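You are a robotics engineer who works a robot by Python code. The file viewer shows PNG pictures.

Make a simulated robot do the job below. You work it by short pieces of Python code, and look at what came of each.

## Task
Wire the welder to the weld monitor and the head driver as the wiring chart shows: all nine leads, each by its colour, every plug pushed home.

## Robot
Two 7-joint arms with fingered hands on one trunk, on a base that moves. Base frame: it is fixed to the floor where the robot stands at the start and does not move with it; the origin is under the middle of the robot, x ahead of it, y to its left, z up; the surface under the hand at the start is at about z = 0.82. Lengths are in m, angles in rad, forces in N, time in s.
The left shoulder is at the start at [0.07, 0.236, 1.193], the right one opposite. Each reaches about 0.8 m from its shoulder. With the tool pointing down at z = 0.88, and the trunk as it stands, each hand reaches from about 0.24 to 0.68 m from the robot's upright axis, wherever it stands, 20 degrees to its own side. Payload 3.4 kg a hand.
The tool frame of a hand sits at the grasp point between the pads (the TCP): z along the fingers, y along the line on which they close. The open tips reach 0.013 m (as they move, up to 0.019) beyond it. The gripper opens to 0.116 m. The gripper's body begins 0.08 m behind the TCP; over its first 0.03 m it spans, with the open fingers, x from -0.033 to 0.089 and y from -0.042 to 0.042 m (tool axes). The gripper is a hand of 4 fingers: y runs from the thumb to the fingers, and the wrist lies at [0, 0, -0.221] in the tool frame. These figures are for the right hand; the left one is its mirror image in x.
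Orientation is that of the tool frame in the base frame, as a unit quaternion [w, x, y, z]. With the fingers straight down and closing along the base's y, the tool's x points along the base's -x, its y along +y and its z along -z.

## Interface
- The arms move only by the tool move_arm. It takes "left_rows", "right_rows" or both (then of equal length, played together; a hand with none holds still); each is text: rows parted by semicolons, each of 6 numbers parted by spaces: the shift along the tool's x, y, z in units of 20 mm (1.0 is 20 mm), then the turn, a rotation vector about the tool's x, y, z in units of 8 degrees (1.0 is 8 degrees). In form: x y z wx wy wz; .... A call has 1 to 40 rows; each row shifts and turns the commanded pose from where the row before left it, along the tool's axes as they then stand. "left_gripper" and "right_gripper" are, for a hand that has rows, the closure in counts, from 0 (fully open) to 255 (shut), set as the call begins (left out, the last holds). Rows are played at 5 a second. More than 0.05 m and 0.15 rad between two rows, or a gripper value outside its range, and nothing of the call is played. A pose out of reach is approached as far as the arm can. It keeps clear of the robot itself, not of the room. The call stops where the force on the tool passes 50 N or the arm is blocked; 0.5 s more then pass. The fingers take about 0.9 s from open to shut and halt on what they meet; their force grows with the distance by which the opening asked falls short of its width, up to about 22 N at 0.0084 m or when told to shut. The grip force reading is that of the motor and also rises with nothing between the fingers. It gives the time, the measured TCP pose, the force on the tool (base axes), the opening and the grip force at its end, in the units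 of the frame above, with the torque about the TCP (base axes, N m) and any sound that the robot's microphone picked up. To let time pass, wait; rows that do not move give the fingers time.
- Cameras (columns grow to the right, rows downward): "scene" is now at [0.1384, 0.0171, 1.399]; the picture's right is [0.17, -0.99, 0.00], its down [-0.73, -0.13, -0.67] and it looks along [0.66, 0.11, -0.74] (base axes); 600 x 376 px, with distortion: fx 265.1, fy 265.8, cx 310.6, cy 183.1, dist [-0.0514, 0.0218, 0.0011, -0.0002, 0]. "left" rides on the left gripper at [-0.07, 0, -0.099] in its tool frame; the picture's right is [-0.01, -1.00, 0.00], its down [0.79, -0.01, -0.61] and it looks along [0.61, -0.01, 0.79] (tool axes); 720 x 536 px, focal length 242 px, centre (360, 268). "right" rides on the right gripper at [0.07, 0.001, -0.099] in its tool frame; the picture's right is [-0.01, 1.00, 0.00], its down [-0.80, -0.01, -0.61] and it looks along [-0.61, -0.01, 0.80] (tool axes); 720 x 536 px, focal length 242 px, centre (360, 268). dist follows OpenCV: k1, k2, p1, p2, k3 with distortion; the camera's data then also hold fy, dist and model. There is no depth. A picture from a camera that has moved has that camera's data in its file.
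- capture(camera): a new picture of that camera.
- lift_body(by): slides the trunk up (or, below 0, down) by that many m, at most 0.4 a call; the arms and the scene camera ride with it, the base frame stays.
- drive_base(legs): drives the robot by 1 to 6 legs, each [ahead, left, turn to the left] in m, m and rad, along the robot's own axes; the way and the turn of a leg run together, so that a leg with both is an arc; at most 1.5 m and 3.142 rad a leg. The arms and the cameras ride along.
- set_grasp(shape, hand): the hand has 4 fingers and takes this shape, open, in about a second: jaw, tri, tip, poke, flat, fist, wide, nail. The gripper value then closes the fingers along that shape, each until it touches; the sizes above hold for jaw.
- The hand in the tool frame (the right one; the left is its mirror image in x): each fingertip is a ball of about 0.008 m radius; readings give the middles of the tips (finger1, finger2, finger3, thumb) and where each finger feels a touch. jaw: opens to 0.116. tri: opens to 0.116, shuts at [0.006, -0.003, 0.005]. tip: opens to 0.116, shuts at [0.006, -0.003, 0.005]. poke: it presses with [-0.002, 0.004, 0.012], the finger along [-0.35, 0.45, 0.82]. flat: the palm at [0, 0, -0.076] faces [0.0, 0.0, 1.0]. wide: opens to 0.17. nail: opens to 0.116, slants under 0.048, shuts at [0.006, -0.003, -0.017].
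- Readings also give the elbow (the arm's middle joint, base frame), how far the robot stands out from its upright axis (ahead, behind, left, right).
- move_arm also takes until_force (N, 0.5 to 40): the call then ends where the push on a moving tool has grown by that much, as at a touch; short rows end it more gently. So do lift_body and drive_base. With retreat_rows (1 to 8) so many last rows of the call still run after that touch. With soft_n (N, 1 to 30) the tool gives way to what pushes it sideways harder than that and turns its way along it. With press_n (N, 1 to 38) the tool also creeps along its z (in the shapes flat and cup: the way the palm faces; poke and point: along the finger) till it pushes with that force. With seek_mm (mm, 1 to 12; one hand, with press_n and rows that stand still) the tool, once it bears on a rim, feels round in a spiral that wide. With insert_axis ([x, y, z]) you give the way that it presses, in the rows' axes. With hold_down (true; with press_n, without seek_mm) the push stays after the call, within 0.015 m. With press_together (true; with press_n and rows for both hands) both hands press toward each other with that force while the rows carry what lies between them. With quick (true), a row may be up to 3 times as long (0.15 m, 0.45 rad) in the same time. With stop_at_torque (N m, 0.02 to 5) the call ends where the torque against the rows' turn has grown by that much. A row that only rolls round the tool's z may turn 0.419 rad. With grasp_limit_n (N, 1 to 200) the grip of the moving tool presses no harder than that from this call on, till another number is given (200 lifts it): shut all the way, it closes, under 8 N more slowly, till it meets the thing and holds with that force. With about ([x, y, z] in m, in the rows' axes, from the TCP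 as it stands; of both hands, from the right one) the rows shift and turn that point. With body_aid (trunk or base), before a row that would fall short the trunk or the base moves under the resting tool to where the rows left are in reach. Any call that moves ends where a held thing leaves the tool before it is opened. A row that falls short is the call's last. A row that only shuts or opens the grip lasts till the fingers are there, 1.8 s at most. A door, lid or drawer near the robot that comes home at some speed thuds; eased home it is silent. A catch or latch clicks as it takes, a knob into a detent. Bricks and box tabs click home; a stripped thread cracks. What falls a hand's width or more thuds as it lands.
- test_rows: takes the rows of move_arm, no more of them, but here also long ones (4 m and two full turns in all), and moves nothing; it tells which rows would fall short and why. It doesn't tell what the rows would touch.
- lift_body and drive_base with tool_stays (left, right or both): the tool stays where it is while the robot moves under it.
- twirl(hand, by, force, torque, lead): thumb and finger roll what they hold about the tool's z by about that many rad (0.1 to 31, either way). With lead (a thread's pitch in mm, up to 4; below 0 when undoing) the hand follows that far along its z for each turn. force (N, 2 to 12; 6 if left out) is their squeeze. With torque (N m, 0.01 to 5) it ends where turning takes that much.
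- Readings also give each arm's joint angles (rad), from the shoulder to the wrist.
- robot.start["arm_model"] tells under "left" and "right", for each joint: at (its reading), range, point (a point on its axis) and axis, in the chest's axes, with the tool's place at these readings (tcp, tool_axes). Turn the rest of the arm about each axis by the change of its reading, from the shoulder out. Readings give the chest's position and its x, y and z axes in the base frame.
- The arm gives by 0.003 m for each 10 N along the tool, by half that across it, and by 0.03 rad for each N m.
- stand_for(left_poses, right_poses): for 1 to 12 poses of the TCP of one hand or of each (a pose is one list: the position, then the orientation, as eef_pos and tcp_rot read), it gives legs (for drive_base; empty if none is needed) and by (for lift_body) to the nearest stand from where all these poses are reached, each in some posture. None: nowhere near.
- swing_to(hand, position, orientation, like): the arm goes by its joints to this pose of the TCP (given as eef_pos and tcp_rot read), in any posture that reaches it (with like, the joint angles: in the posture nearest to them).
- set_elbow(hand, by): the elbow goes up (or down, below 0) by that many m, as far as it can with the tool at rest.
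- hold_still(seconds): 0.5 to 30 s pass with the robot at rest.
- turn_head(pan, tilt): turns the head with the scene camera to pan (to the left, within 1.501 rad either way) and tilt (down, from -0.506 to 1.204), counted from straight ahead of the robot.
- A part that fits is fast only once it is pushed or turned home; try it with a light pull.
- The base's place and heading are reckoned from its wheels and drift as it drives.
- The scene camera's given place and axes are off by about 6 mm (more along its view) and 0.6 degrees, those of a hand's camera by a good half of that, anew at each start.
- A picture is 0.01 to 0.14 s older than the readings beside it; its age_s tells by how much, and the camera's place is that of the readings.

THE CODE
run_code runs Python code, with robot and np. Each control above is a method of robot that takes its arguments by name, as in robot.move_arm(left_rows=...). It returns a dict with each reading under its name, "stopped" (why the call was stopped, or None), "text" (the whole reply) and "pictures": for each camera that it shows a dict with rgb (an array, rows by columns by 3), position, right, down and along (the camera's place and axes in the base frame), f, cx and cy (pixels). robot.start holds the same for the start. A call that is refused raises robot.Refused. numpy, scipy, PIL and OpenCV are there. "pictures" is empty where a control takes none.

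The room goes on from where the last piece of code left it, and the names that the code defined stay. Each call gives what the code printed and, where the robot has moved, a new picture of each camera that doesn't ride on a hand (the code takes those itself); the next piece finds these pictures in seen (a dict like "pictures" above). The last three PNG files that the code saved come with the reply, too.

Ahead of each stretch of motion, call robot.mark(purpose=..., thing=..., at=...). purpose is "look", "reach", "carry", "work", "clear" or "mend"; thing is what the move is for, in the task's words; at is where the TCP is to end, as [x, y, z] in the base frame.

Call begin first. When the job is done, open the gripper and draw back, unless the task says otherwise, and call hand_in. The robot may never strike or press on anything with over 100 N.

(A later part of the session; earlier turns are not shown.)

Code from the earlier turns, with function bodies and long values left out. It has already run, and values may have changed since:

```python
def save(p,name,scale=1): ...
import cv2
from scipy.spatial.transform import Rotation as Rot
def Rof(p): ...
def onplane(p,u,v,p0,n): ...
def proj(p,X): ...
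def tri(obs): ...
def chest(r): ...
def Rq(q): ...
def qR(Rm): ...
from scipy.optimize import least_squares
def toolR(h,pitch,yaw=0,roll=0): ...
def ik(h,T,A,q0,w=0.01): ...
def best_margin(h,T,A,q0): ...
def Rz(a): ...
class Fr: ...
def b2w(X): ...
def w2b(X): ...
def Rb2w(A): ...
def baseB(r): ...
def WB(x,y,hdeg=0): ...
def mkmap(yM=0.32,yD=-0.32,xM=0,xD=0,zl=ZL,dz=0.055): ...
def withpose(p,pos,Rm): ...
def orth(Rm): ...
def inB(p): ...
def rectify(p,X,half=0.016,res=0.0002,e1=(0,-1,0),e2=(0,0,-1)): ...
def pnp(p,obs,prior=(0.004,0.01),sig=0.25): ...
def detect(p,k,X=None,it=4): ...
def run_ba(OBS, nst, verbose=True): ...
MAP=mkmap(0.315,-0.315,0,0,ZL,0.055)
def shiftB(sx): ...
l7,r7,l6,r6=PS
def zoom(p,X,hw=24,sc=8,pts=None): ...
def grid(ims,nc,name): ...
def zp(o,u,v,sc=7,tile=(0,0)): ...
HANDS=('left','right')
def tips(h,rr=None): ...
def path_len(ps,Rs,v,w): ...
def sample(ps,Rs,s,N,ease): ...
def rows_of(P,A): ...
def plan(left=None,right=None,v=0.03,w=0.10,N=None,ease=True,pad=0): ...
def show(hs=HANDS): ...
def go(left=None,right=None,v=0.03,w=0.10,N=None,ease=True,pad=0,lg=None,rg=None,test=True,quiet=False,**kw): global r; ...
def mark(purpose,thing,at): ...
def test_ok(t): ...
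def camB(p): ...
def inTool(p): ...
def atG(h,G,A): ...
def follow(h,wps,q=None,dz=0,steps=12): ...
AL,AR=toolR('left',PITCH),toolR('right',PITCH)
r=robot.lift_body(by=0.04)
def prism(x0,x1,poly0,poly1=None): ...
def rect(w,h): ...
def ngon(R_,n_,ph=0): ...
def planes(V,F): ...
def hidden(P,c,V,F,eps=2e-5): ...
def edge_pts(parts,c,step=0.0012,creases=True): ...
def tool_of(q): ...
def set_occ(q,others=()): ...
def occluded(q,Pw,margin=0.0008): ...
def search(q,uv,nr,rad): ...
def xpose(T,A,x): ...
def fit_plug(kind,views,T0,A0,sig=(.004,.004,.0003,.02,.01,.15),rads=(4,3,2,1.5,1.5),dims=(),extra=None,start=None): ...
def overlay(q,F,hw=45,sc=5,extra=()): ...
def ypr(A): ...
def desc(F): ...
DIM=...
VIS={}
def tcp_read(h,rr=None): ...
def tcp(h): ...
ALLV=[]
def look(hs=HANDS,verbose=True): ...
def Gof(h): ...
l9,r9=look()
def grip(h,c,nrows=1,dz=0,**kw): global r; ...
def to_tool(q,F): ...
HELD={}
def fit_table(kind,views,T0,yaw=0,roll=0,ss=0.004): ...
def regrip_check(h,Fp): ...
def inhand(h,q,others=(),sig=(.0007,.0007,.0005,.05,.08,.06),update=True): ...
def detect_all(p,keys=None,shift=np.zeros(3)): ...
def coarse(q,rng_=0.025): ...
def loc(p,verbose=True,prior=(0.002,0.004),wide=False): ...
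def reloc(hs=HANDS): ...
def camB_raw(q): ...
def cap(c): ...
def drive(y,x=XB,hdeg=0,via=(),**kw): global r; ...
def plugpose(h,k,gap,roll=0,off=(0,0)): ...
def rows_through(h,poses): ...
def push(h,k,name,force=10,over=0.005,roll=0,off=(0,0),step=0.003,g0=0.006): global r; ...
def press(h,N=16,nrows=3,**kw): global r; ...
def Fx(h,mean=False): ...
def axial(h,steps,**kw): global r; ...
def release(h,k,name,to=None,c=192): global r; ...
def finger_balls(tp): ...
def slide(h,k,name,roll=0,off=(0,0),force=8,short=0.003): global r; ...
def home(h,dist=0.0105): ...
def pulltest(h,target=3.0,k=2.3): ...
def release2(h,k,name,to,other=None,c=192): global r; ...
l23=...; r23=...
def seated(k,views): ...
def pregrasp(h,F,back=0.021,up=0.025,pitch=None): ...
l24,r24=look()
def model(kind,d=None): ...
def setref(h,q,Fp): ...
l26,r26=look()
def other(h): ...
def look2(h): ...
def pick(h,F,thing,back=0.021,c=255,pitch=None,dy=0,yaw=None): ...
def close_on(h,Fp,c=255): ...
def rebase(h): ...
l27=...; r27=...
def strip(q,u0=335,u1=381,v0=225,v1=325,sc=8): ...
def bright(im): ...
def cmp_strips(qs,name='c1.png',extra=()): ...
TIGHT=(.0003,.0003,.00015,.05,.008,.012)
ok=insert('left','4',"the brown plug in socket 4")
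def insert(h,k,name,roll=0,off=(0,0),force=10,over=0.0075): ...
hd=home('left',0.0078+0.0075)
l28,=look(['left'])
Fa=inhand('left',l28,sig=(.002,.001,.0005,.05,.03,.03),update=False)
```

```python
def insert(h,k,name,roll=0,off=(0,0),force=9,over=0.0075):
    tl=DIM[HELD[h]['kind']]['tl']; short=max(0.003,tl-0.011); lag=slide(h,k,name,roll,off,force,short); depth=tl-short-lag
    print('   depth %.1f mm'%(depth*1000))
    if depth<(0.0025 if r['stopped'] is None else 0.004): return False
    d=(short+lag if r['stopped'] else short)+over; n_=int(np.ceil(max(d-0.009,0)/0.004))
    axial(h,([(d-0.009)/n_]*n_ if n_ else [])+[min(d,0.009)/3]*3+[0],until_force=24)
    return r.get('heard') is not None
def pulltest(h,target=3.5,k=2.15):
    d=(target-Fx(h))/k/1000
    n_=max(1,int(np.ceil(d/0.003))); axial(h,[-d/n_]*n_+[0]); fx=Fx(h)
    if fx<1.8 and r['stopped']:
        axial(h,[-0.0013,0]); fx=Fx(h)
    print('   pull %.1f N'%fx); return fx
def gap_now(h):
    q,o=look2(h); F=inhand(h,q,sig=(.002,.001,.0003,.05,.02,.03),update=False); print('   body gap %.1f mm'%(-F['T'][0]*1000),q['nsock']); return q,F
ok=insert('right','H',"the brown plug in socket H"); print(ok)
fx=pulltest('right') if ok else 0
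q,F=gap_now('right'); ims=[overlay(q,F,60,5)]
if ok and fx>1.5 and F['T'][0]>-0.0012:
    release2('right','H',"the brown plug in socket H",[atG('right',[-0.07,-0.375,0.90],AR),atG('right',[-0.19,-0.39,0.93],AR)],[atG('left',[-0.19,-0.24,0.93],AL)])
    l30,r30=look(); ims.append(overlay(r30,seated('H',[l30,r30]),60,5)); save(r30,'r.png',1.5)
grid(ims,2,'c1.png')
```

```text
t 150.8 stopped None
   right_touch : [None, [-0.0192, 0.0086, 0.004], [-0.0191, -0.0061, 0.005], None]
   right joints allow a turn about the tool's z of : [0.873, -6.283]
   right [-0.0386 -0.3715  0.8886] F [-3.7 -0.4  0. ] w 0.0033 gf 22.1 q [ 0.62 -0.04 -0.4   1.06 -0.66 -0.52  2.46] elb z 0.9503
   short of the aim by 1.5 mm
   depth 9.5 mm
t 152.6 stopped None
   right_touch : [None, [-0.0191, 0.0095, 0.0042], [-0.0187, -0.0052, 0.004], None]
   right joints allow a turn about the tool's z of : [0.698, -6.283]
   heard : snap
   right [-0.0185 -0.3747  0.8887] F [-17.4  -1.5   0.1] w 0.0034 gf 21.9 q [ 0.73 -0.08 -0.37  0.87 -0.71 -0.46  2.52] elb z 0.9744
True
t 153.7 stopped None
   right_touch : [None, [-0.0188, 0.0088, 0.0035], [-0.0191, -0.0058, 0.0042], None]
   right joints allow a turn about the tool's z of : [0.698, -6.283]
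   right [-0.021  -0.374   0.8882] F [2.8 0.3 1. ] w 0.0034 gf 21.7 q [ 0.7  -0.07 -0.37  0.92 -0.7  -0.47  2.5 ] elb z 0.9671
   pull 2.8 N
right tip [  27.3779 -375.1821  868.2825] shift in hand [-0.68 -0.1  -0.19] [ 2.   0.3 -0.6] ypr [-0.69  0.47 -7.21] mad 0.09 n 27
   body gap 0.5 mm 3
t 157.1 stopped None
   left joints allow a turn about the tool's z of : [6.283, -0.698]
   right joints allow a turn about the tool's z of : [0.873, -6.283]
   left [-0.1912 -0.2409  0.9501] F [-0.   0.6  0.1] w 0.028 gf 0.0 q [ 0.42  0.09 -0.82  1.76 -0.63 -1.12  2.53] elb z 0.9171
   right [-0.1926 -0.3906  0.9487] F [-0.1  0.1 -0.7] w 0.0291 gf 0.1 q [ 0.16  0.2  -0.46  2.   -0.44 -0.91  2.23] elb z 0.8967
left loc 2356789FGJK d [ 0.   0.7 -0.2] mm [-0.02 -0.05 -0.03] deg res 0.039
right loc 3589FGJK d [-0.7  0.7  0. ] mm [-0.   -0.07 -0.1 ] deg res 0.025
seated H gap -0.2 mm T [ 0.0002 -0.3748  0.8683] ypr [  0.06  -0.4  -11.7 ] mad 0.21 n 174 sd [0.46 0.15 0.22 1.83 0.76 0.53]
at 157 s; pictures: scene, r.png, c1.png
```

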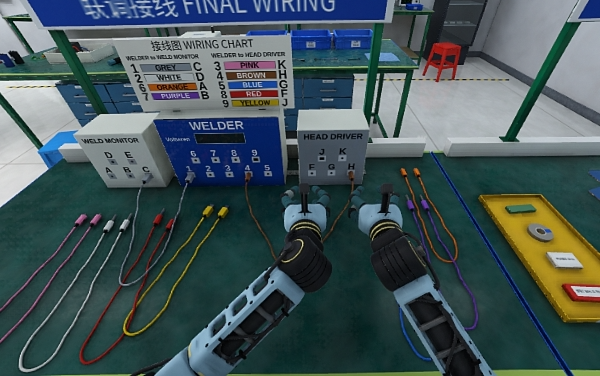

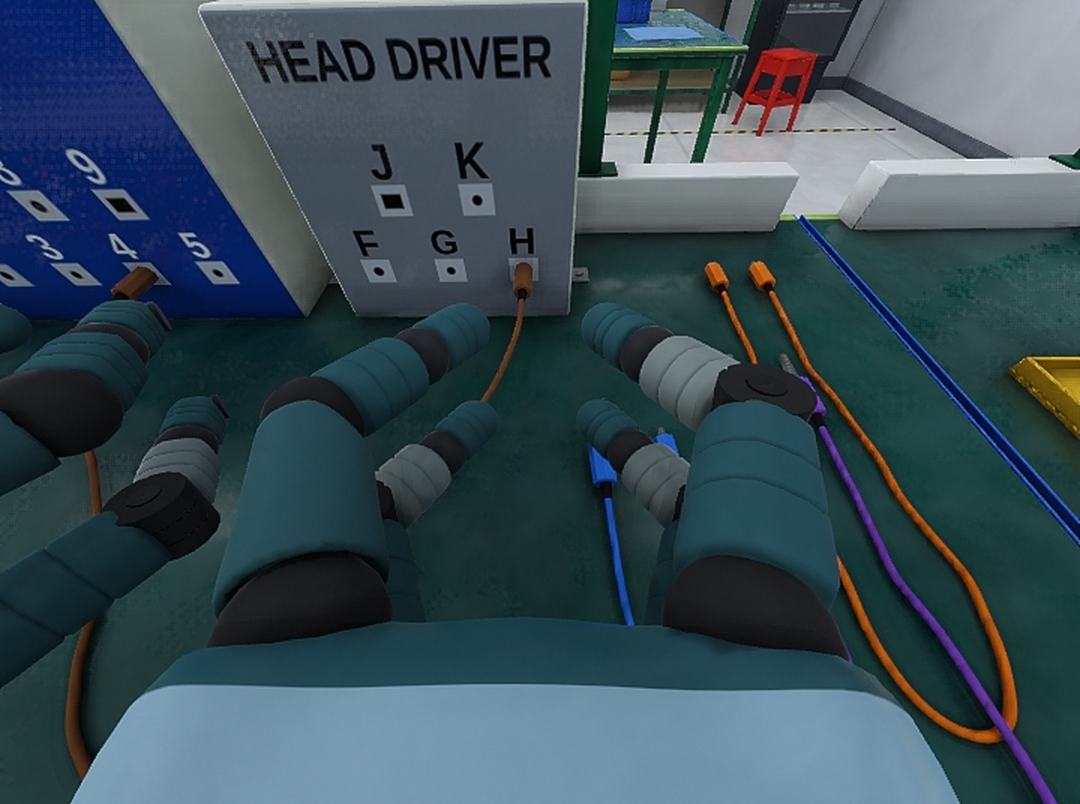

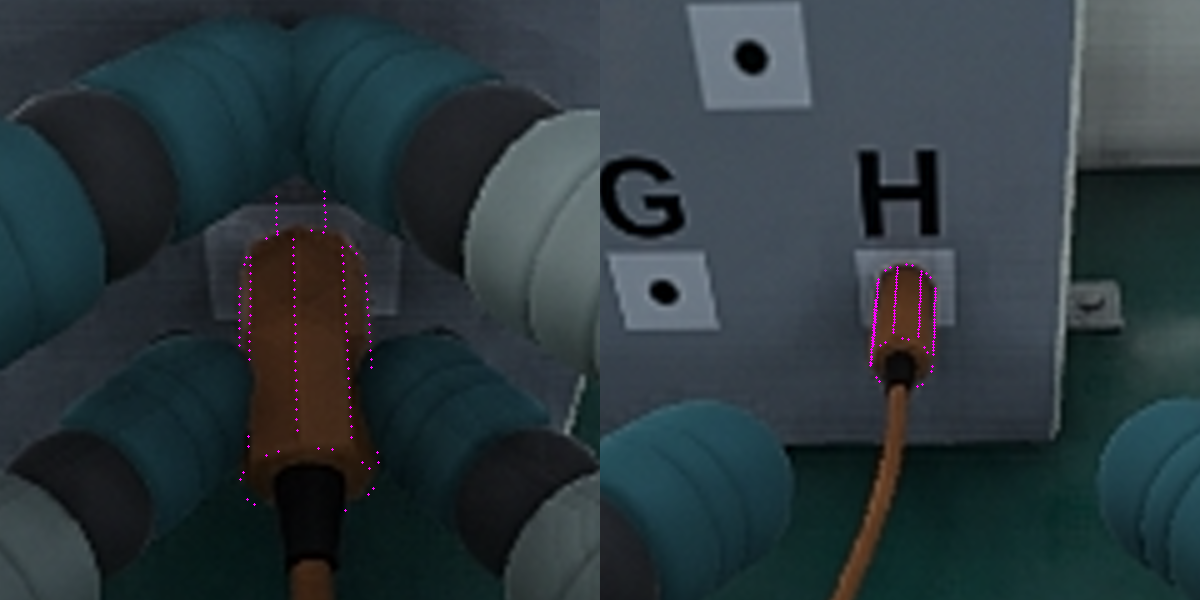

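```python
LAB={'t'+k:dict(X=MAP[k]+[0,0,0.0285],hy=0.012,hz=0.0145) for k in 'ABCDE123456789FGHJK'}
LAB['tVolt']=dict(X=np.array([0,0.128,0.9855]),hy=0.03,hz=0.011)
LAB['tdL']=dict(X=np.array([0,0.069,0.975]),hy=0.012,hz=0.01); LAB['tdR']=dict(X=np.array([0,-0.076,0.975]),hy=0.012,hz=0.01)
RES=0.0004
def patch(q,X,hy,hz):
    a,b_=np.meshgrid(np.arange(-hy,hy+1e-9,RES),np.arange(-hz,hz+1e-9,RES)); P=(X+np.stack([0*a,-a,-b_],-1)).reshape(-1,3)
    if ((P-q['position'])@q['along']).min()<0.02: return None
    uv=proj(q,P).reshape(*a.shape,2).astype(np.float32)
    if uv.min()<1 or uv[...,0].max()>718 or uv[...,1].max()>534: return None
    return cv2.remap(q['rgb'],uv[...,0],uv[...,1],cv2.INTER_LINEAR).astype(np.float32).mean(2)
def free(q,X,hy,hz):
    P=np.array([X+[0,a*hy,b_*hz] for a in(-1,0,1) for b_ in(-1,0,1)]); return not occluded(q,P,0.001).any()
def pxsize(q,X): 
    u=proj(q,[X,X+[0,.001,0],X+[0,0,.001]]); J=(u[1:]-u[0]); return 1/np.linalg.svd(J)[1].min()
def match(q,Lb,m=0.004,X=None):
    X=Lb['X'] if X is None else X; im=patch(q,X,Lb['hy']+m,Lb['hz']+m)
    if im is None: return None
    c=cv2.matchTemplate(cv2.GaussianBlur(im,(0,0),1),Lb['tpl'],cv2.TM_CCOEFF_NORMED); i,j=np.unravel_index(c.argmax(),c.shape)
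    if i in(0,c.shape[0]-1) or j in(0,c.shape[1]-1): return None
    di=0.5*(c[i-1,j]-c[i+1,j])/(c[i-1,j]-2*c[i,j]+c[i+1,j]); dj=0.5*(c[i,j-1]-c[i,j+1])/(c[i,j-1]-2*c[i,j]+c[i,j+1]); k=int(round(m/RES))
    return X+np.array([0,-(j+dj-k)*RES,-(i+di-k)*RES]),float(c[i,j])
good=[q for q in ALLV if q['nsock']>=6]
ims=[]
for nm,Lb in list(LAB.items()):
    cand=[(pxsize(q,Lb['X']),i) for i,q in enumerate(good) if patch(q,Lb['X'],Lb['hy']+.004,Lb['hz']+.004) is not None and free(q,Lb['X'],Lb['hy'],Lb['hz'])]
    if len(cand)<3: print(nm,'dropped'); del LAB[nm]; continue
    cand.sort(); Lb['tpl']=cv2.GaussianBlur(patch(good[cand[0][1]],Lb['X'],Lb['hy'],Lb['hz']),(0,0),1); ob=[]
    for s_,i in cand:
        mm=match(good[i],Lb)
        if mm and mm[1]>0.93 and s_<1.6: ob.append((good[i],*proj(good[i],mm[0])[0]))
    X,e=tri(ob); Lb['X3']=X; print(nm,len(ob),((X-Lb['X'])*1000).round(2),'max e',max(e),'px',round(cand[0][0],2))
    t=Lb['tpl']; ims.append(cv2.resize(np.clip((t-t.min())/(t.max()-t.min())*255,0,255),(120,146)))
grid([np.dstack([i]*3) for i in ims],8,'c1.png')
```

```text
tA 1 [ 869.12  484.01 -483.33] max e 0.0 px 1.48
tB 1 [-420.47 -140.48  233.88] max e 0.0 px 1.36
tC 5 [ 0.45  0.57 -0.34] max e 0.0 px 0.97
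tD 2 [ 0.37  0.17 -0.09] max e 0.0 px 1.13
tE 2 [ 0.39  0.09 -0.08] max e 0.0 px 1.04
t1 7 [ 0.38 -0.04 -0.31] max e 0.0001 px 0.85
t2 12 [ 0.37 -0.18 -0.29] max e 0.0001 px 0.71
t3 19 [ 0.39  0.14 -0.25] max e 0.0001 px 0.8
t4 20 [ 0.4  -0.05 -0.22] max e 0.0002 px 0.7
t5 18 [ 0.34  0.06 -0.03] max e 0.0001 px 0.76
t6 5 [ 0.46 -0.11 -0.14] max e 0.0 px 0.53
t7 12 [ 0.43  0.24 -0.1 ] max e 0.0001 px 0.56
t8 11 [ 0.4   0.07 -0.06] max e 0.0 px 0.47
t9 12 [ 0.36 -0.06 -0.05] max e 0.0 px 0.47
tF 17 [ 0.3  -0.06 -0.14] max e 0.0001 px 0.71
tG 18 [ 0.33 -0.05 -0.12] max e 0.0001 px 0.69
tH 13 [ 0.38 -0.25 -0.11] max e 0.0001 px 0.76
tJ 10 [ 0.34 -0.24 -0.02] max e 0.0001 px 0.79
tK 6 [ 0.35  0.06 -0.  ] max e 0.0 px 0.75
tVolt 2 [ 0.49  0.11 -0.11] max e 0.0 px 0.88
tdL 5 [ 0.5  -0.18 -0.1 ] max e 0.0 px 0.46
tdR 2 [ 0.41 -0.07 -0.04] max e 0.0 px 0.81
at 157 s; pictures: c1.png
```

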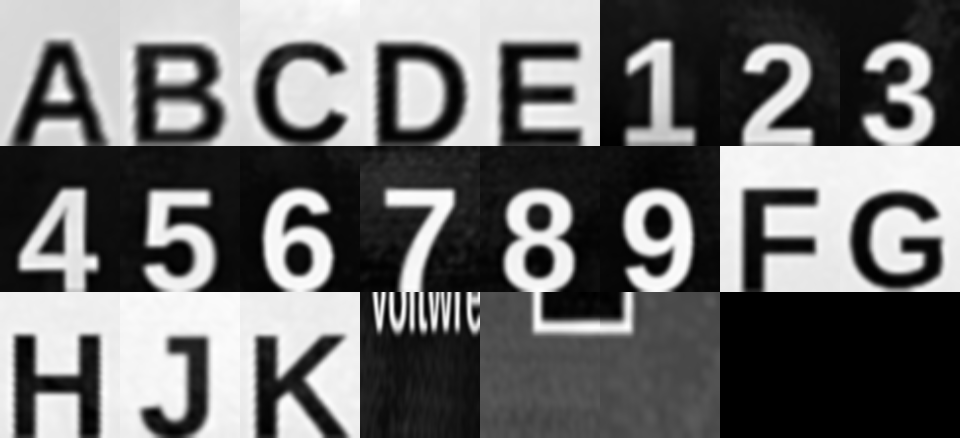

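```python
XL=0.00038; ex=np.array([1.,0,0])
LAB={'t'+k:dict(X=MAP[k]+[XL,0,0.0255],hy=0.012,hz=0.0132) for k in 'ABCDE123456789FGHJK'}
for nm,q,u,v,hy,hz in[('tWELD',l23,380/2,97/2,.026,.011),('tITOR',l23,620/2,103/2,.026,.011),('tHEAD',r30,308/1.5,61/1.5,.026,.011),('tDRIV',r30,480/1.5,59/1.5,.026,.011),('tVolt',l23,965/2,108/2,.03,.0105),('tdL',r23,724/2,133/2,.01,.01),('tdR',r23,1050/2,129/2,.01,.01)]:
    LAB[nm]=dict(X=onplane(q,u,v,[XL,0,0],ex),hy=hy,hz=hz)
good=[q for q in ALLV if q['nsock']>=5]; ims=[]
for nm,Lb in list(LAB.items()):
    cand=sorted((pxsize(q,Lb['X']),i) for i,q in enumerate(good) if patch(q,Lb['X'],Lb['hy']+.001,Lb['hz']+.001) is not None and free(q,Lb['X'],Lb['hy'],Lb['hz']))
    Lb['tpl']=cv2.GaussianBlur(patch(good[cand[0][1]],Lb['X'],Lb['hy'],Lb['hz']),(0,0),1)
    ds=[mm[0]-Lb['X'] for s_,i in cand if s_<2.0 for mm in [match(good[i],Lb)] if mm and mm[1]>0.9]
    Lb['X3']=Lb['X']+(np.median(ds,0) if ds else 0); print(nm,Lb['X'],len(ds),(np.std(ds,0)*1000).round(2) if ds else '',round(cand[0][0],2))
    t=Lb['tpl']; ims.append(cv2.resize(np.clip((t-t.min())/(t.max()-t.min())*255,0,255),(120,100)))
grid([np.dstack([i]*3) for i in ims],9,'c2.png')
PT={**MAP,**{k:v['X3'] for k,v in LAB.items()}}
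def pnp(p,obs,prior=(0.004,0.01),sig=0.25):
    ks=list(obs); X=np.array([PT[k] for k in ks]); uv=np.array([obs[k] for k in ks]); R0=orth(Rof(p)); p0=np.array(p['position'])
    def mk(x): return withpose(p,p0+x[:3],Rot.from_rotvec(x[3:]).as_matrix()@R0)
    def f(x): return np.r_[((proj(mk(x),X)-uv)/sig).ravel(),x[:3]/prior[0],x[3:]/prior[1]]
    s=least_squares(f,np.zeros(6),x_scale=0.01,loss='soft_l1',f_scale=1.5); q=mk(s.x); return q,s.x,proj(q,X)-uv
def labels(q,m=0.004,thr=0.9):
    ob={}
    for nm,Lb in LAB.items():
        if (Lb['X3']-q['position'])@q['along']<0.03 or pxsize(q,Lb['X3'])>2.6 or not free(q,Lb['X3'],Lb['hy']*.9,Lb['hz']*.9): continue
        mm=match(q,Lb,m,Lb['X3'])
        if mm and mm[1]>thr: ob[nm]=proj(q,mm[0])[0]
    return ob
def loc(p,verbose=True,prior=(0.002,0.004),wide=False):
    q0=camB(p); q0['tips']=tips(p['cam']); q=set_occ(dict(q0))
    if wide: prior=(0.01,0.015)
    for it in range(3 if wide else 2):
        if it==0: ob=labels(q,0.02 if wide else 0.006,0.85)
        else: ob=labels(q,0.002)
        if it>0 or not wide: ob.update({k:d['uv'] for k,d in detect_all(q).items()})
        if len(ob)<2:
            if verbose: print(p['cam'],'no landmarks')
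            q=dict(q0); q['nsock']=0; return q
        q,x,e=pnp(q0,ob,prior,0.08 if it else 0.2)
        gd={k:ob[k] for k,ee in zip(ob,e) if np.abs(ee).max()<(0.3 if it else 0.8)}
        if 2<=len(gd)<len(ob): q,x,e=pnp(q0,gd,prior,0.08); ob=gd
        set_occ(q)
    if verbose: print(p['cam'],'loc',len(ob),'d',(x[:3]*1000).round(1),'mm',np.degrees(x[3:]).round(2),'deg res',round(e.std(),3))
    q['nsock']=len(ob); q['ob']=ob; return q
def reloc(hs=HANDS):
    qs=[loc(cap(h),True,wide=True) for h in hs]; qs=[q for q in qs if q['nsock']>=3]; assert qs
    c0=[camB_raw(q) for q in qs]
    def f(x):
        o=[x[:3]/[.02,.02,.03]]
        for i,(q,c) in enumerate(zip(qs,c0)):
            nz=x[3+6*i:9+6*i]; qq=withpose(q,Rz(x[2])@(c[0]+nz[:3])+[x[0],x[1],0],Rz(x[2])@Rot.from_rotvec(nz[3:]).as_matrix()@c[1])
            o+=[((proj(qq,np.array([PT[k] for k in q['ob']]))-np.array(list(q['ob'].values())))/0.08).ravel(),nz/([.0008]*3+[.002]*3)]
        return np.concatenate(o)
    s=least_squares(f,np.zeros(3+6*len(qs)),x_scale=.003); shiftB(s.x[:3]); VIS.clear()
    print('B shift',s.x[:2]*1000,np.degrees(s.x[2]).round(2),'base',baseB(r))
l30,r30=look()
FblL=fit_table('dc',[l24,r26,r7,r6],[-0.1399,-0.4278],2.9); FblR=fit_table('dc',[r26,r9,r6],[-0.1378,-0.472],2.9); print(desc(FblL),desc(FblR))
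mark("reach","the blue lead's left plug",pregrasp('left',FblL)[0])
drive(-0.44); reloc()
go([pregrasp('left',FblL)],[atG('right',[-0.19,-0.575,0.89],AR)],v=0.022)
l31,r31=look(); FblL=fit_table('dc',[l31],FblL['T'],2.9); print(desc(FblL))
save(r31,'r.png',1.5); grid([overlay(l31,FblL,60,5)],1,'c1.png')
```

```text
tA [0.0004 0.375  0.8941] 3 [0.   0.01 0.01] 0.9
tB [0.0004 0.315  0.8941] 3 [0.   0.02 0.03] 0.78
tC [0.0004 0.255  0.8941] 8 [0.   0.07 0.04] 0.99
tD [0.0004 0.345  0.9491] 3 [0.   0.05 0.02] 0.51
tE [0.0004 0.285  0.9491] 3 [0.   0.04 0.02] 0.43
t1 [0.0004 0.12   0.8941] 11 [0.   0.06 0.06] 0.87
t2 [0.0004 0.06   0.8941] 19 [0.   0.03 0.04] 0.73
t3 [0.0004 0.     0.8941] 25 [0.   0.03 0.02] 0.82
t4 [ 0.0004 -0.06    0.8941] 24 [0.   0.03 0.04] 0.72
t5 [ 0.0004 -0.12    0.8941] 23 [0.   0.04 0.02] 0.77
t6 [0.0004 0.09   0.9491] 8 [0.   0.02 0.01] 0.35
t7 [0.0004 0.03   0.9491] 14 [0.   0.04 0.03] 0.47
t8 [ 0.0004 -0.03    0.9491] 13 [0.   0.03 0.01] 0.4
t9 [ 0.0004 -0.09    0.9491] 14 [0.   0.03 0.01] 0.39
tF [ 0.0004 -0.255   0.8941] 21 [0.   0.05 0.04] 0.63
tG [ 0.0004 -0.315   0.8941] 22 [0.   0.03 0.02] 0.61
tH [ 0.0004 -0.375   0.8941] 19 [0.   0.03 0.04] 0.66
tJ [ 0.0004 -0.285   0.9491] 10 [0.   0.02 0.03] 0.8
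tK [ 0.0004 -0.345   0.9491] 6 [0.   0.02 0.04] 0.77
tWELD [0.0004 0.3665 0.9974] 1 [0. 0. 0.] 0.96
tITOR [0.0004 0.2664 0.9964] 2 [0.   0.01 0.  ] 0.86
tHEAD [ 0.0004 -0.2636  0.997 ] 4 [0.   0.05 0.04] 0.73
tDRIV [ 0.0004 -0.3581  0.9964] 4 [0.   0.02 0.06] 0.83
tVolt [0.0004 0.1201 0.9962] 2 [0.   0.03 0.  ] 0.84
tdL [0.0004 0.0691 0.9808] 2 [0.   0.02 0.01] 0.83
tdR [ 0.0004 -0.0708  0.9803] 5 [0.   0.01 0.02] 0.79
left loc 27 d [ 0.1  0.7 -0. ] mm [-0.03 -0.01 -0.03] deg res 0.036
right loc 19 d [-0.4  0.5 -0. ] mm [ 0.02 -0.04 -0.06] deg res 0.033
T [-0.1399 -0.4281  0.8265] ypr [ 2.81 -0.05 -2.72] mad 0.29 n 454 sd [0.07 0.15 0.13 0.49 0.21 0.31] T [-0.1377 -0.4719  0.8266] ypr [ 2.36  0.01 -2.59] mad 0.31 n 293 sd [0.13 0.25 0.18 0.58 0.22 0.42]
drive None [-0.7907 -0.4367  0.395 ] {}
left loc 16 d [ 1.3 -0.5  0.7] mm [ 0.09 -0.1  -0.06] deg res 0.041
right loc 10 d [-1.  -2.   0.1] mm [-0.02 -0.03 -0.07] deg res 0.033
B shift [ 0.9499 -1.6831] -0.09 base [-0.7904 -0.4371  0.3058]
t 161.1 stopped None
   left joints allow a turn about the tool's z of : [6.283, -0.349]
   right joints allow a turn about the tool's z of : [0.873, -6.283]
   left [-0.1665 -0.4285  0.8705] F [-0.  -0.3  0.4] w 0.028 gf 0.0 q [ 0.43  0.02 -0.86  1.43 -0.82 -0.97  2.79] elb z 0.9171
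   right [-0.1897 -0.5724  0.908 ] F [ 0.5  1.4 -0.1] w 0.0291 gf 0.1 q [ 0.1   0.2  -0.44  1.91 -0.5  -0.78  2.28] elb z 0.8889
left loc 8 d [ 0.3  0.3 -0.1] mm [ 0.05 -0.15  0.  ] deg res 0.046
right loc 8 d [-0.5  0.3 -1.1] mm [-0.06 -0.01  0.05] deg res 0.036
T [-0.1406 -0.4281  0.8267] ypr [ 3.25  0.02 -0.51] mad 0.24 n 102 sd [0.25 0.11 0.2  0.95 0.22 0.39]
at 161 s; pictures: scene, c2.png, r.png, c1.png
```

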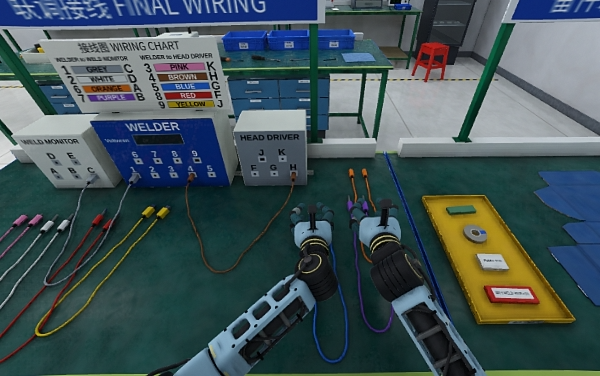

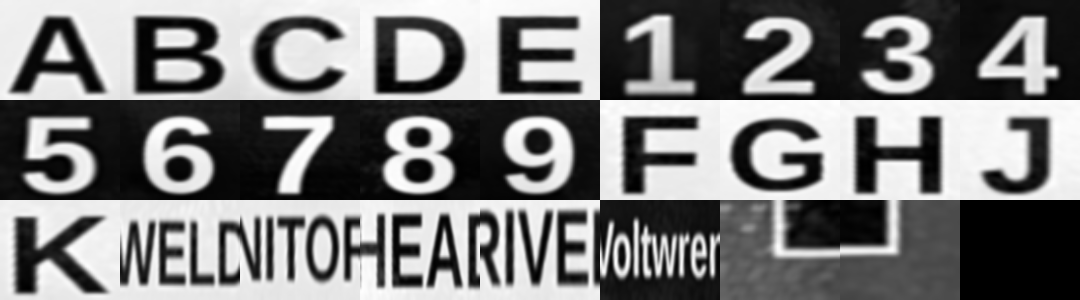

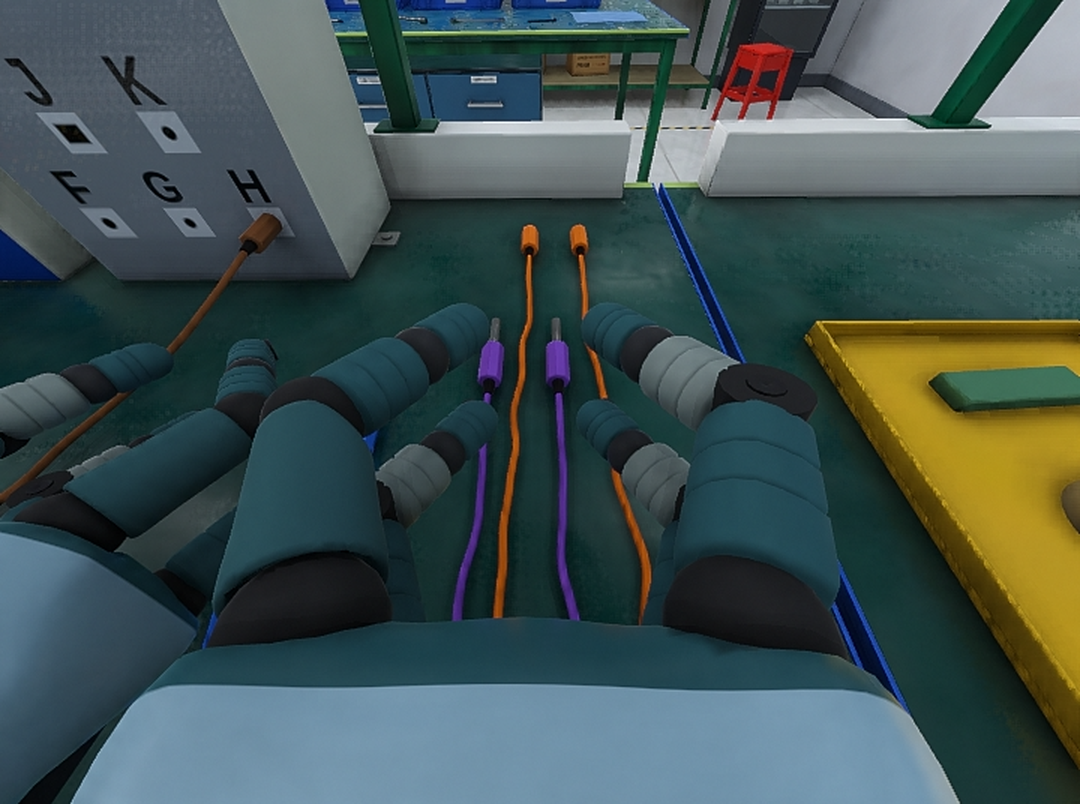

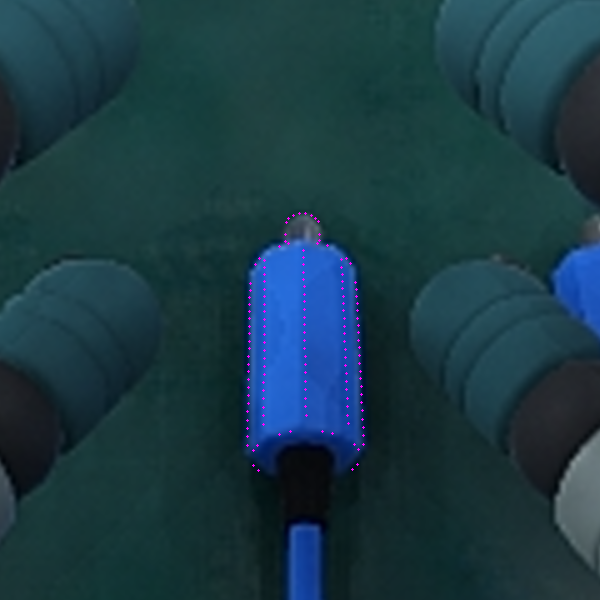

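```python
q,o,F=pick('left',FblL,"the blue lead's left plug"); ims=[overlay(q,F,60,4)]
assert r['left_finger_force']>15
G0=Gof('left'); mark("reach","the blue lead's right plug",pregrasp('right',FblR)[0])
go([atG('left',G0+[-0.002,0.004,0.025],AL),atG('left',[-0.165,-0.325,0.885],AL)],[atG('right',[-0.18,-0.565,0.885],AR),atG('right',[-0.17,-0.495,0.865],AR),pregrasp('right',FblR)],v=0.02)
l32,r32=look(); FblR=fit_table('dc',[r32],FblR['T'],2.5); print(desc(FblR))
Fb=inhand('left',l32,[r32],sig=(.0005,.0005,.0003,.05,.02,.02)); rebase('left')
grid(ims+[overlay(r32,FblR,60,4),overlay(l32,Fb,60,4),overlay(r32,Fb,80,3)],2,'c1.png')
```

```text
t 162.9 stopped None
   left joints allow a turn about the tool's z of : [6.283, -0.175]
   left [-0.1602 -0.4289  0.8469] F [ 0.2 -0.1 -0.3] w 0.028 gf 0.0 q [ 0.4  -0.04 -0.81  1.32 -0.92 -0.9   2.84] elb z 0.9169
grip point in plug frame [-20.4854   0.8317   0.5031] 5 T [-0.1402 -0.4281  0.8267] ypr [ 3.07  0.01 -1.83] mad 0.18 n 111 sd [0.26 0.1  0.19 0.84 0.22 0.34]
t 164.7 stopped None
   left_mean force : [-0.02, 0.03, 0.41]
   left_touch : [None, [0.0191, 0.0087, 0.0037], [0.0189, -0.0058, 0.0045], None]
   right_mean force : [0.05, -0.15, 0.1]
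   left joints allow a turn about the tool's z of : [6.283, -0.175]
   left [-0.1605 -0.4288  0.8469] F [ 0.3 -0.2 -0.1] w 0.0041 gf 22.7 q [ 0.4  -0.04 -0.81  1.32 -0.92 -0.9   2.84] elb z 0.9147
   tips [[-0.0187, 0.0032, 0.0023], [0.0191, 0.0133, 0.004], [0.019, -0.0108, 0.0045], [-0.0184, -0.0041, 0.0033]]
ref T [-0.1404 -0.4247  0.8265] ypr [  3.39  -0.1  -12.61] mad 0.24 n 46 sd [0.36 0.13 0.29 2.05 0.62 0.76]
in tool [14.1741  1.8773 24.8159]
t 167.4 stopped None
   left_touch : [None, [0.0191, 0.009, 0.0038], [0.0188, -0.0054, 0.004], None]
   left joints allow a turn about the tool's z of : [6.283, -0.873]
   right joints allow a turn about the tool's z of : [0.349, -6.283]
   left [-0.1644 -0.3248  0.9053] F [ 1.  -0.7  0.6] w 0.0041 gf 21.6 q [ 0.32  0.28 -0.66  1.76 -0.52 -0.87  2.53] elb z 0.911
   right [-0.1635 -0.4708  0.8713] F [ 0.4  0.2 -0.5] w 0.0291 gf 0.0 q [ 0.23 -0.05 -0.56  1.55 -0.79 -0.7   2.46] elb z 0.8981
left loc 15 d [-0.2  0.9 -0. ] mm [-0.01 -0.1   0.  ] deg res 0.035
right loc 7 d [-0.2 -0.7 -0.4] mm [-0.01 -0.06  0.02] deg res 0.03
T [-0.1379 -0.4727  0.8267] ypr [2.32 0.03 0.47] mad 0.19 n 95 sd [0.27 0.1  0.2  0.97 0.22 0.35]
left tip [-134.971  -322.4493  884.3985] shift in hand [-0.09  0.07 -0.23] [ 1.5 -0.  -0.1] ypr [ -0.09   0.02 -11.7 ] mad 0.09 n 84
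at 167 s; pictures: scene, c1.png
```

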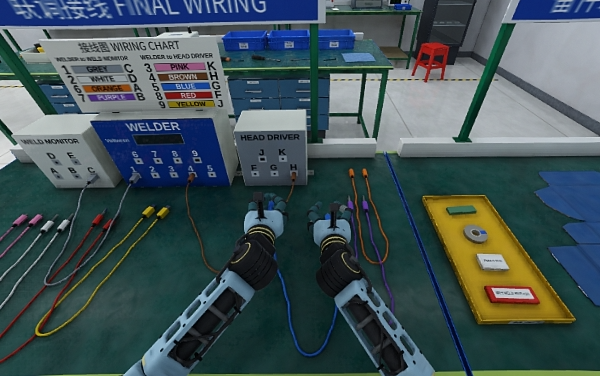

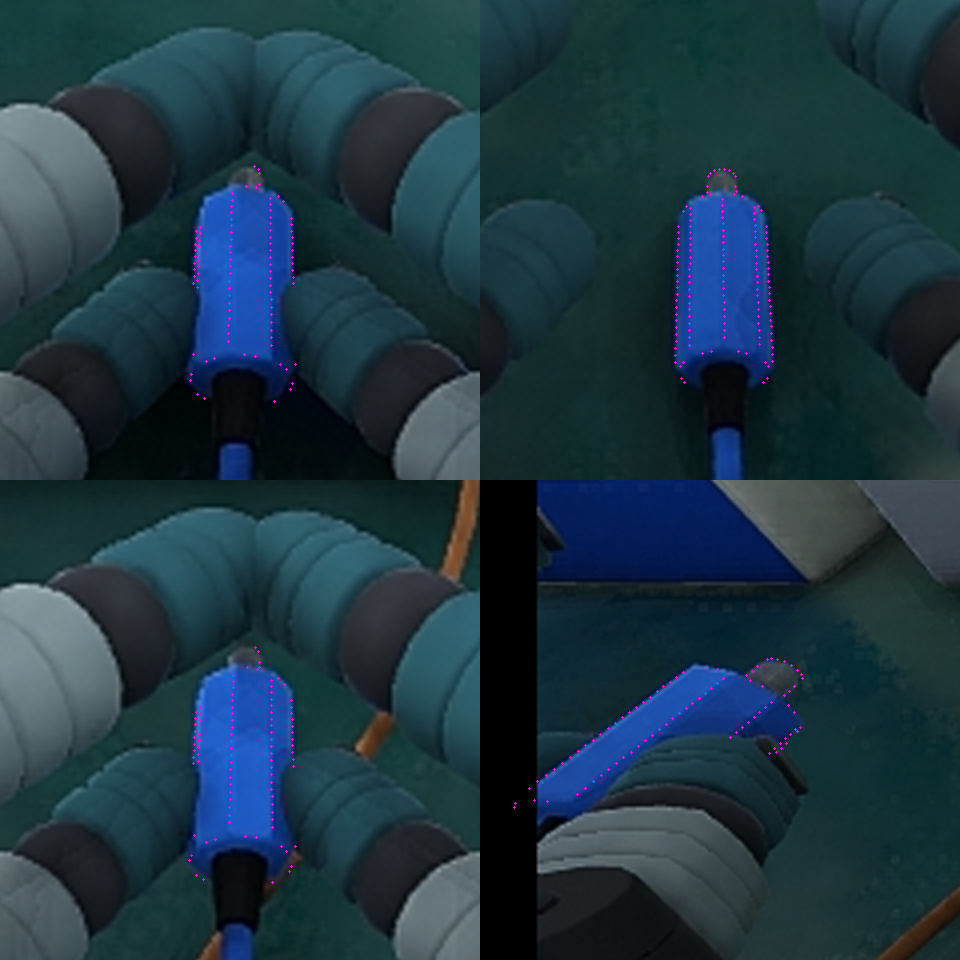

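```python
q,o,F=pick('right',FblR,"the blue lead's right plug"); ims=[overlay(q,F,60,4)]+[overlay(p,F,60,4) for p in o]
assert r['right_finger_force']>15
G0=Gof('right'); mark("carry","the blue lead",[-0.16,-0.53,0.97])
go([atG('left',[-0.16,-0.342,0.95],AL)],[atG('right',G0+[-0.002,-0.002,0.025],AR),atG('right',[-0.16,-0.525,0.95],AR)],v=0.025)
mark("carry","the blue lead",[-0.16,-0.31,0.97]); drive(-0.217); reloc()
wl=[atG('left',[-0.08,-0.122,0.885],AL),plugpose('left','5',0.012)]; wr=[atG('right',[-0.08,-0.312,0.885],AR),plugpose('right','G',0.012)]
mark("carry","the blue lead",wl[-1][0]); go(wl,wr,v=0.02)
l33,r33=look(); Fa=inhand('left',l33,sig=TIGHT); Fb=inhand('right',r33,sig=TIGHT)
grid(ims+[overlay(l33,Fa,60,4),overlay(r33,Fb,60,4)],2,'c1.png'); cmp_strips([l32,l33,HELD['right']['q0'],r33],'c2.png'); save(r33,'r.png',1.5)
```

```text
t 169.1 stopped None
   left_touch : [None, [0.0187, 0.0088, 0.0041], [0.019, -0.006, 0.0038], None]
   right_touch : [None, [-0.0264, 0.0224, 0.0059], None, None]
   right joints allow a turn about the tool's z of : [0.349, -6.283]
   right [-0.159  -0.4748  0.847 ] F [-0.  -0.7  0.9] w 0.0291 gf 0.1 q [ 0.22 -0.07 -0.53  1.46 -0.87 -0.63  2.54] elb z 0.8973
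grip point in plug frame [-20.969   -0.5476   0.8848] 5 T [-0.1376 -0.4726  0.8266] ypr [2.57 0.01 0.23] mad 0.17 n 114 sd [0.26 0.09 0.19 0.79 0.22 0.31]
t 171.0 stopped None
   left_mean force : [-0.09, -0.19, -0.18]
   left_touch : [None, [0.0192, 0.009, 0.0038], [0.0194, -0.0055, 0.0038], None]
   right_mean force : [-0.22, 0.0, 0.86]
   right_touch : [None, [-0.0187, 0.0069, 0.004], [-0.0186, -0.0081, 0.0037], None]
   right joints allow a turn about the tool's z of : [0.349, -6.283]
   right [-0.1591 -0.4748  0.8467] F [0.1 0.1 0.5] w 0.003 gf 22.0 q [ 0.22 -0.07 -0.53  1.46 -0.87 -0.63  2.54] elb z 0.8973
   tips [[0.0191, 0.0061, 0.0043], [-0.0196, 0.0114, 0.0038], [-0.0185, -0.013, 0.0041], [0.0189, -0.0048, 0.0033]]
ref T [-0.1383 -0.4715  0.8264] ypr [  2.02  -0.09 -10.35] mad 0.29 n 130 sd [0.2  0.1  0.17 1.4  0.54 0.58]
in tool [-14.3124  -1.8867  24.9709]
t 172.8 stopped None
   left_touch : [None, [0.0198, 0.0092, 0.0046], [0.0189, -0.0062, 0.0043], None]
   right_touch : [None, [-0.0194, 0.007, 0.0038], [-0.0184, -0.0073, 0.0034], None]
   left joints allow a turn about the tool's z of : [6.283, -1.047]
   right joints allow a turn about the tool's z of : [0.524, -6.283]
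   left [-0.1607 -0.3415  0.9696] F [-0.3 -0.1  0.5] w 0.0041 gf 22.3 q [ 0.43  0.24 -0.66  1.84 -0.43 -1.04  2.41] elb z 0.9225
   right [-0.1603 -0.5257  0.9698] F [ 0.1  0.8 -0.7] w 0.003 gf 21.8 q [ 0.3   0.03 -0.48  1.84 -0.5  -0.93  2.17] elb z 0.9041
drive None [-0.7877 -0.2181  0.0193] {'left_touch': [None, [0.0191, 0.0088, 0.0039], [0.0193, -0.006, 0.0039], None], 'right_touch': [None, [-0.0185, 0.0075, 0.0037], [-0.0191, -0.0082, 0.0037], None]}
left loc 28 d [ 1.   0.  -0.1] mm [-0.01 -0.   -0.17] deg res 0.049
right loc 21 d [-0.  -1.4 -1.3] mm [-0.03 -0.06 -0.18] deg res 0.044
B shift [ 1.1471 -1.4442] -0.18 base [-0.7872 -0.2171 -0.1602]
t 182.0 stopped None
   left_touch : [None, [0.0193, 0.0091, 0.0036], [0.0187, -0.0057, 0.0045], None]
   right_touch : [None, [-0.0191, 0.0064, 0.0044], [-0.0193, -0.0075, 0.0041], None]
   left joints allow a turn about the tool's z of : [6.283, -0.698]
   right joints allow a turn about the tool's z of : [0.698, -6.283]
   left [-0.042  -0.1237  0.8885] F [-0.8  0.6 -0.3] w 0.0041 gf 22.0 q [ 0.68  0.05 -0.63  1.07 -0.58 -0.6   2.63] elb z 0.961
   right [-0.0426 -0.3167  0.8898] F [-0.3  0.4 -0.5] w 0.003 gf 21.8 q [ 0.6  -0.06 -0.39  1.09 -0.63 -0.52  2.4 ] elb z 0.9465
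left loc 11 d [0.9 0.4 0.3] mm [-0.03 -0.02  0.12] deg res 0.059
right loc 7 d [-0.2 -0.4 -0. ] mm [-0.04  0.01  0.  ] deg res 0.055
left tip [ -12.3898 -121.5568  867.5888] shift in hand [ 0.16 -0.02  0.05] [-0.4 -0.1 -0.1] ypr [ -0.37  -0.06 -11.68] mad 0.13 n 46
right tip [ -13.2939 -315.3155  868.7999] shift in hand [ 0.24 -0.09  0.12] [ 0.7 -0.1 -0. ] ypr [ 0.06 -0.15 -9.81] mad 0.15 n 67
at 182 s; pictures: scene, c1.png, c2.png, r.png
```

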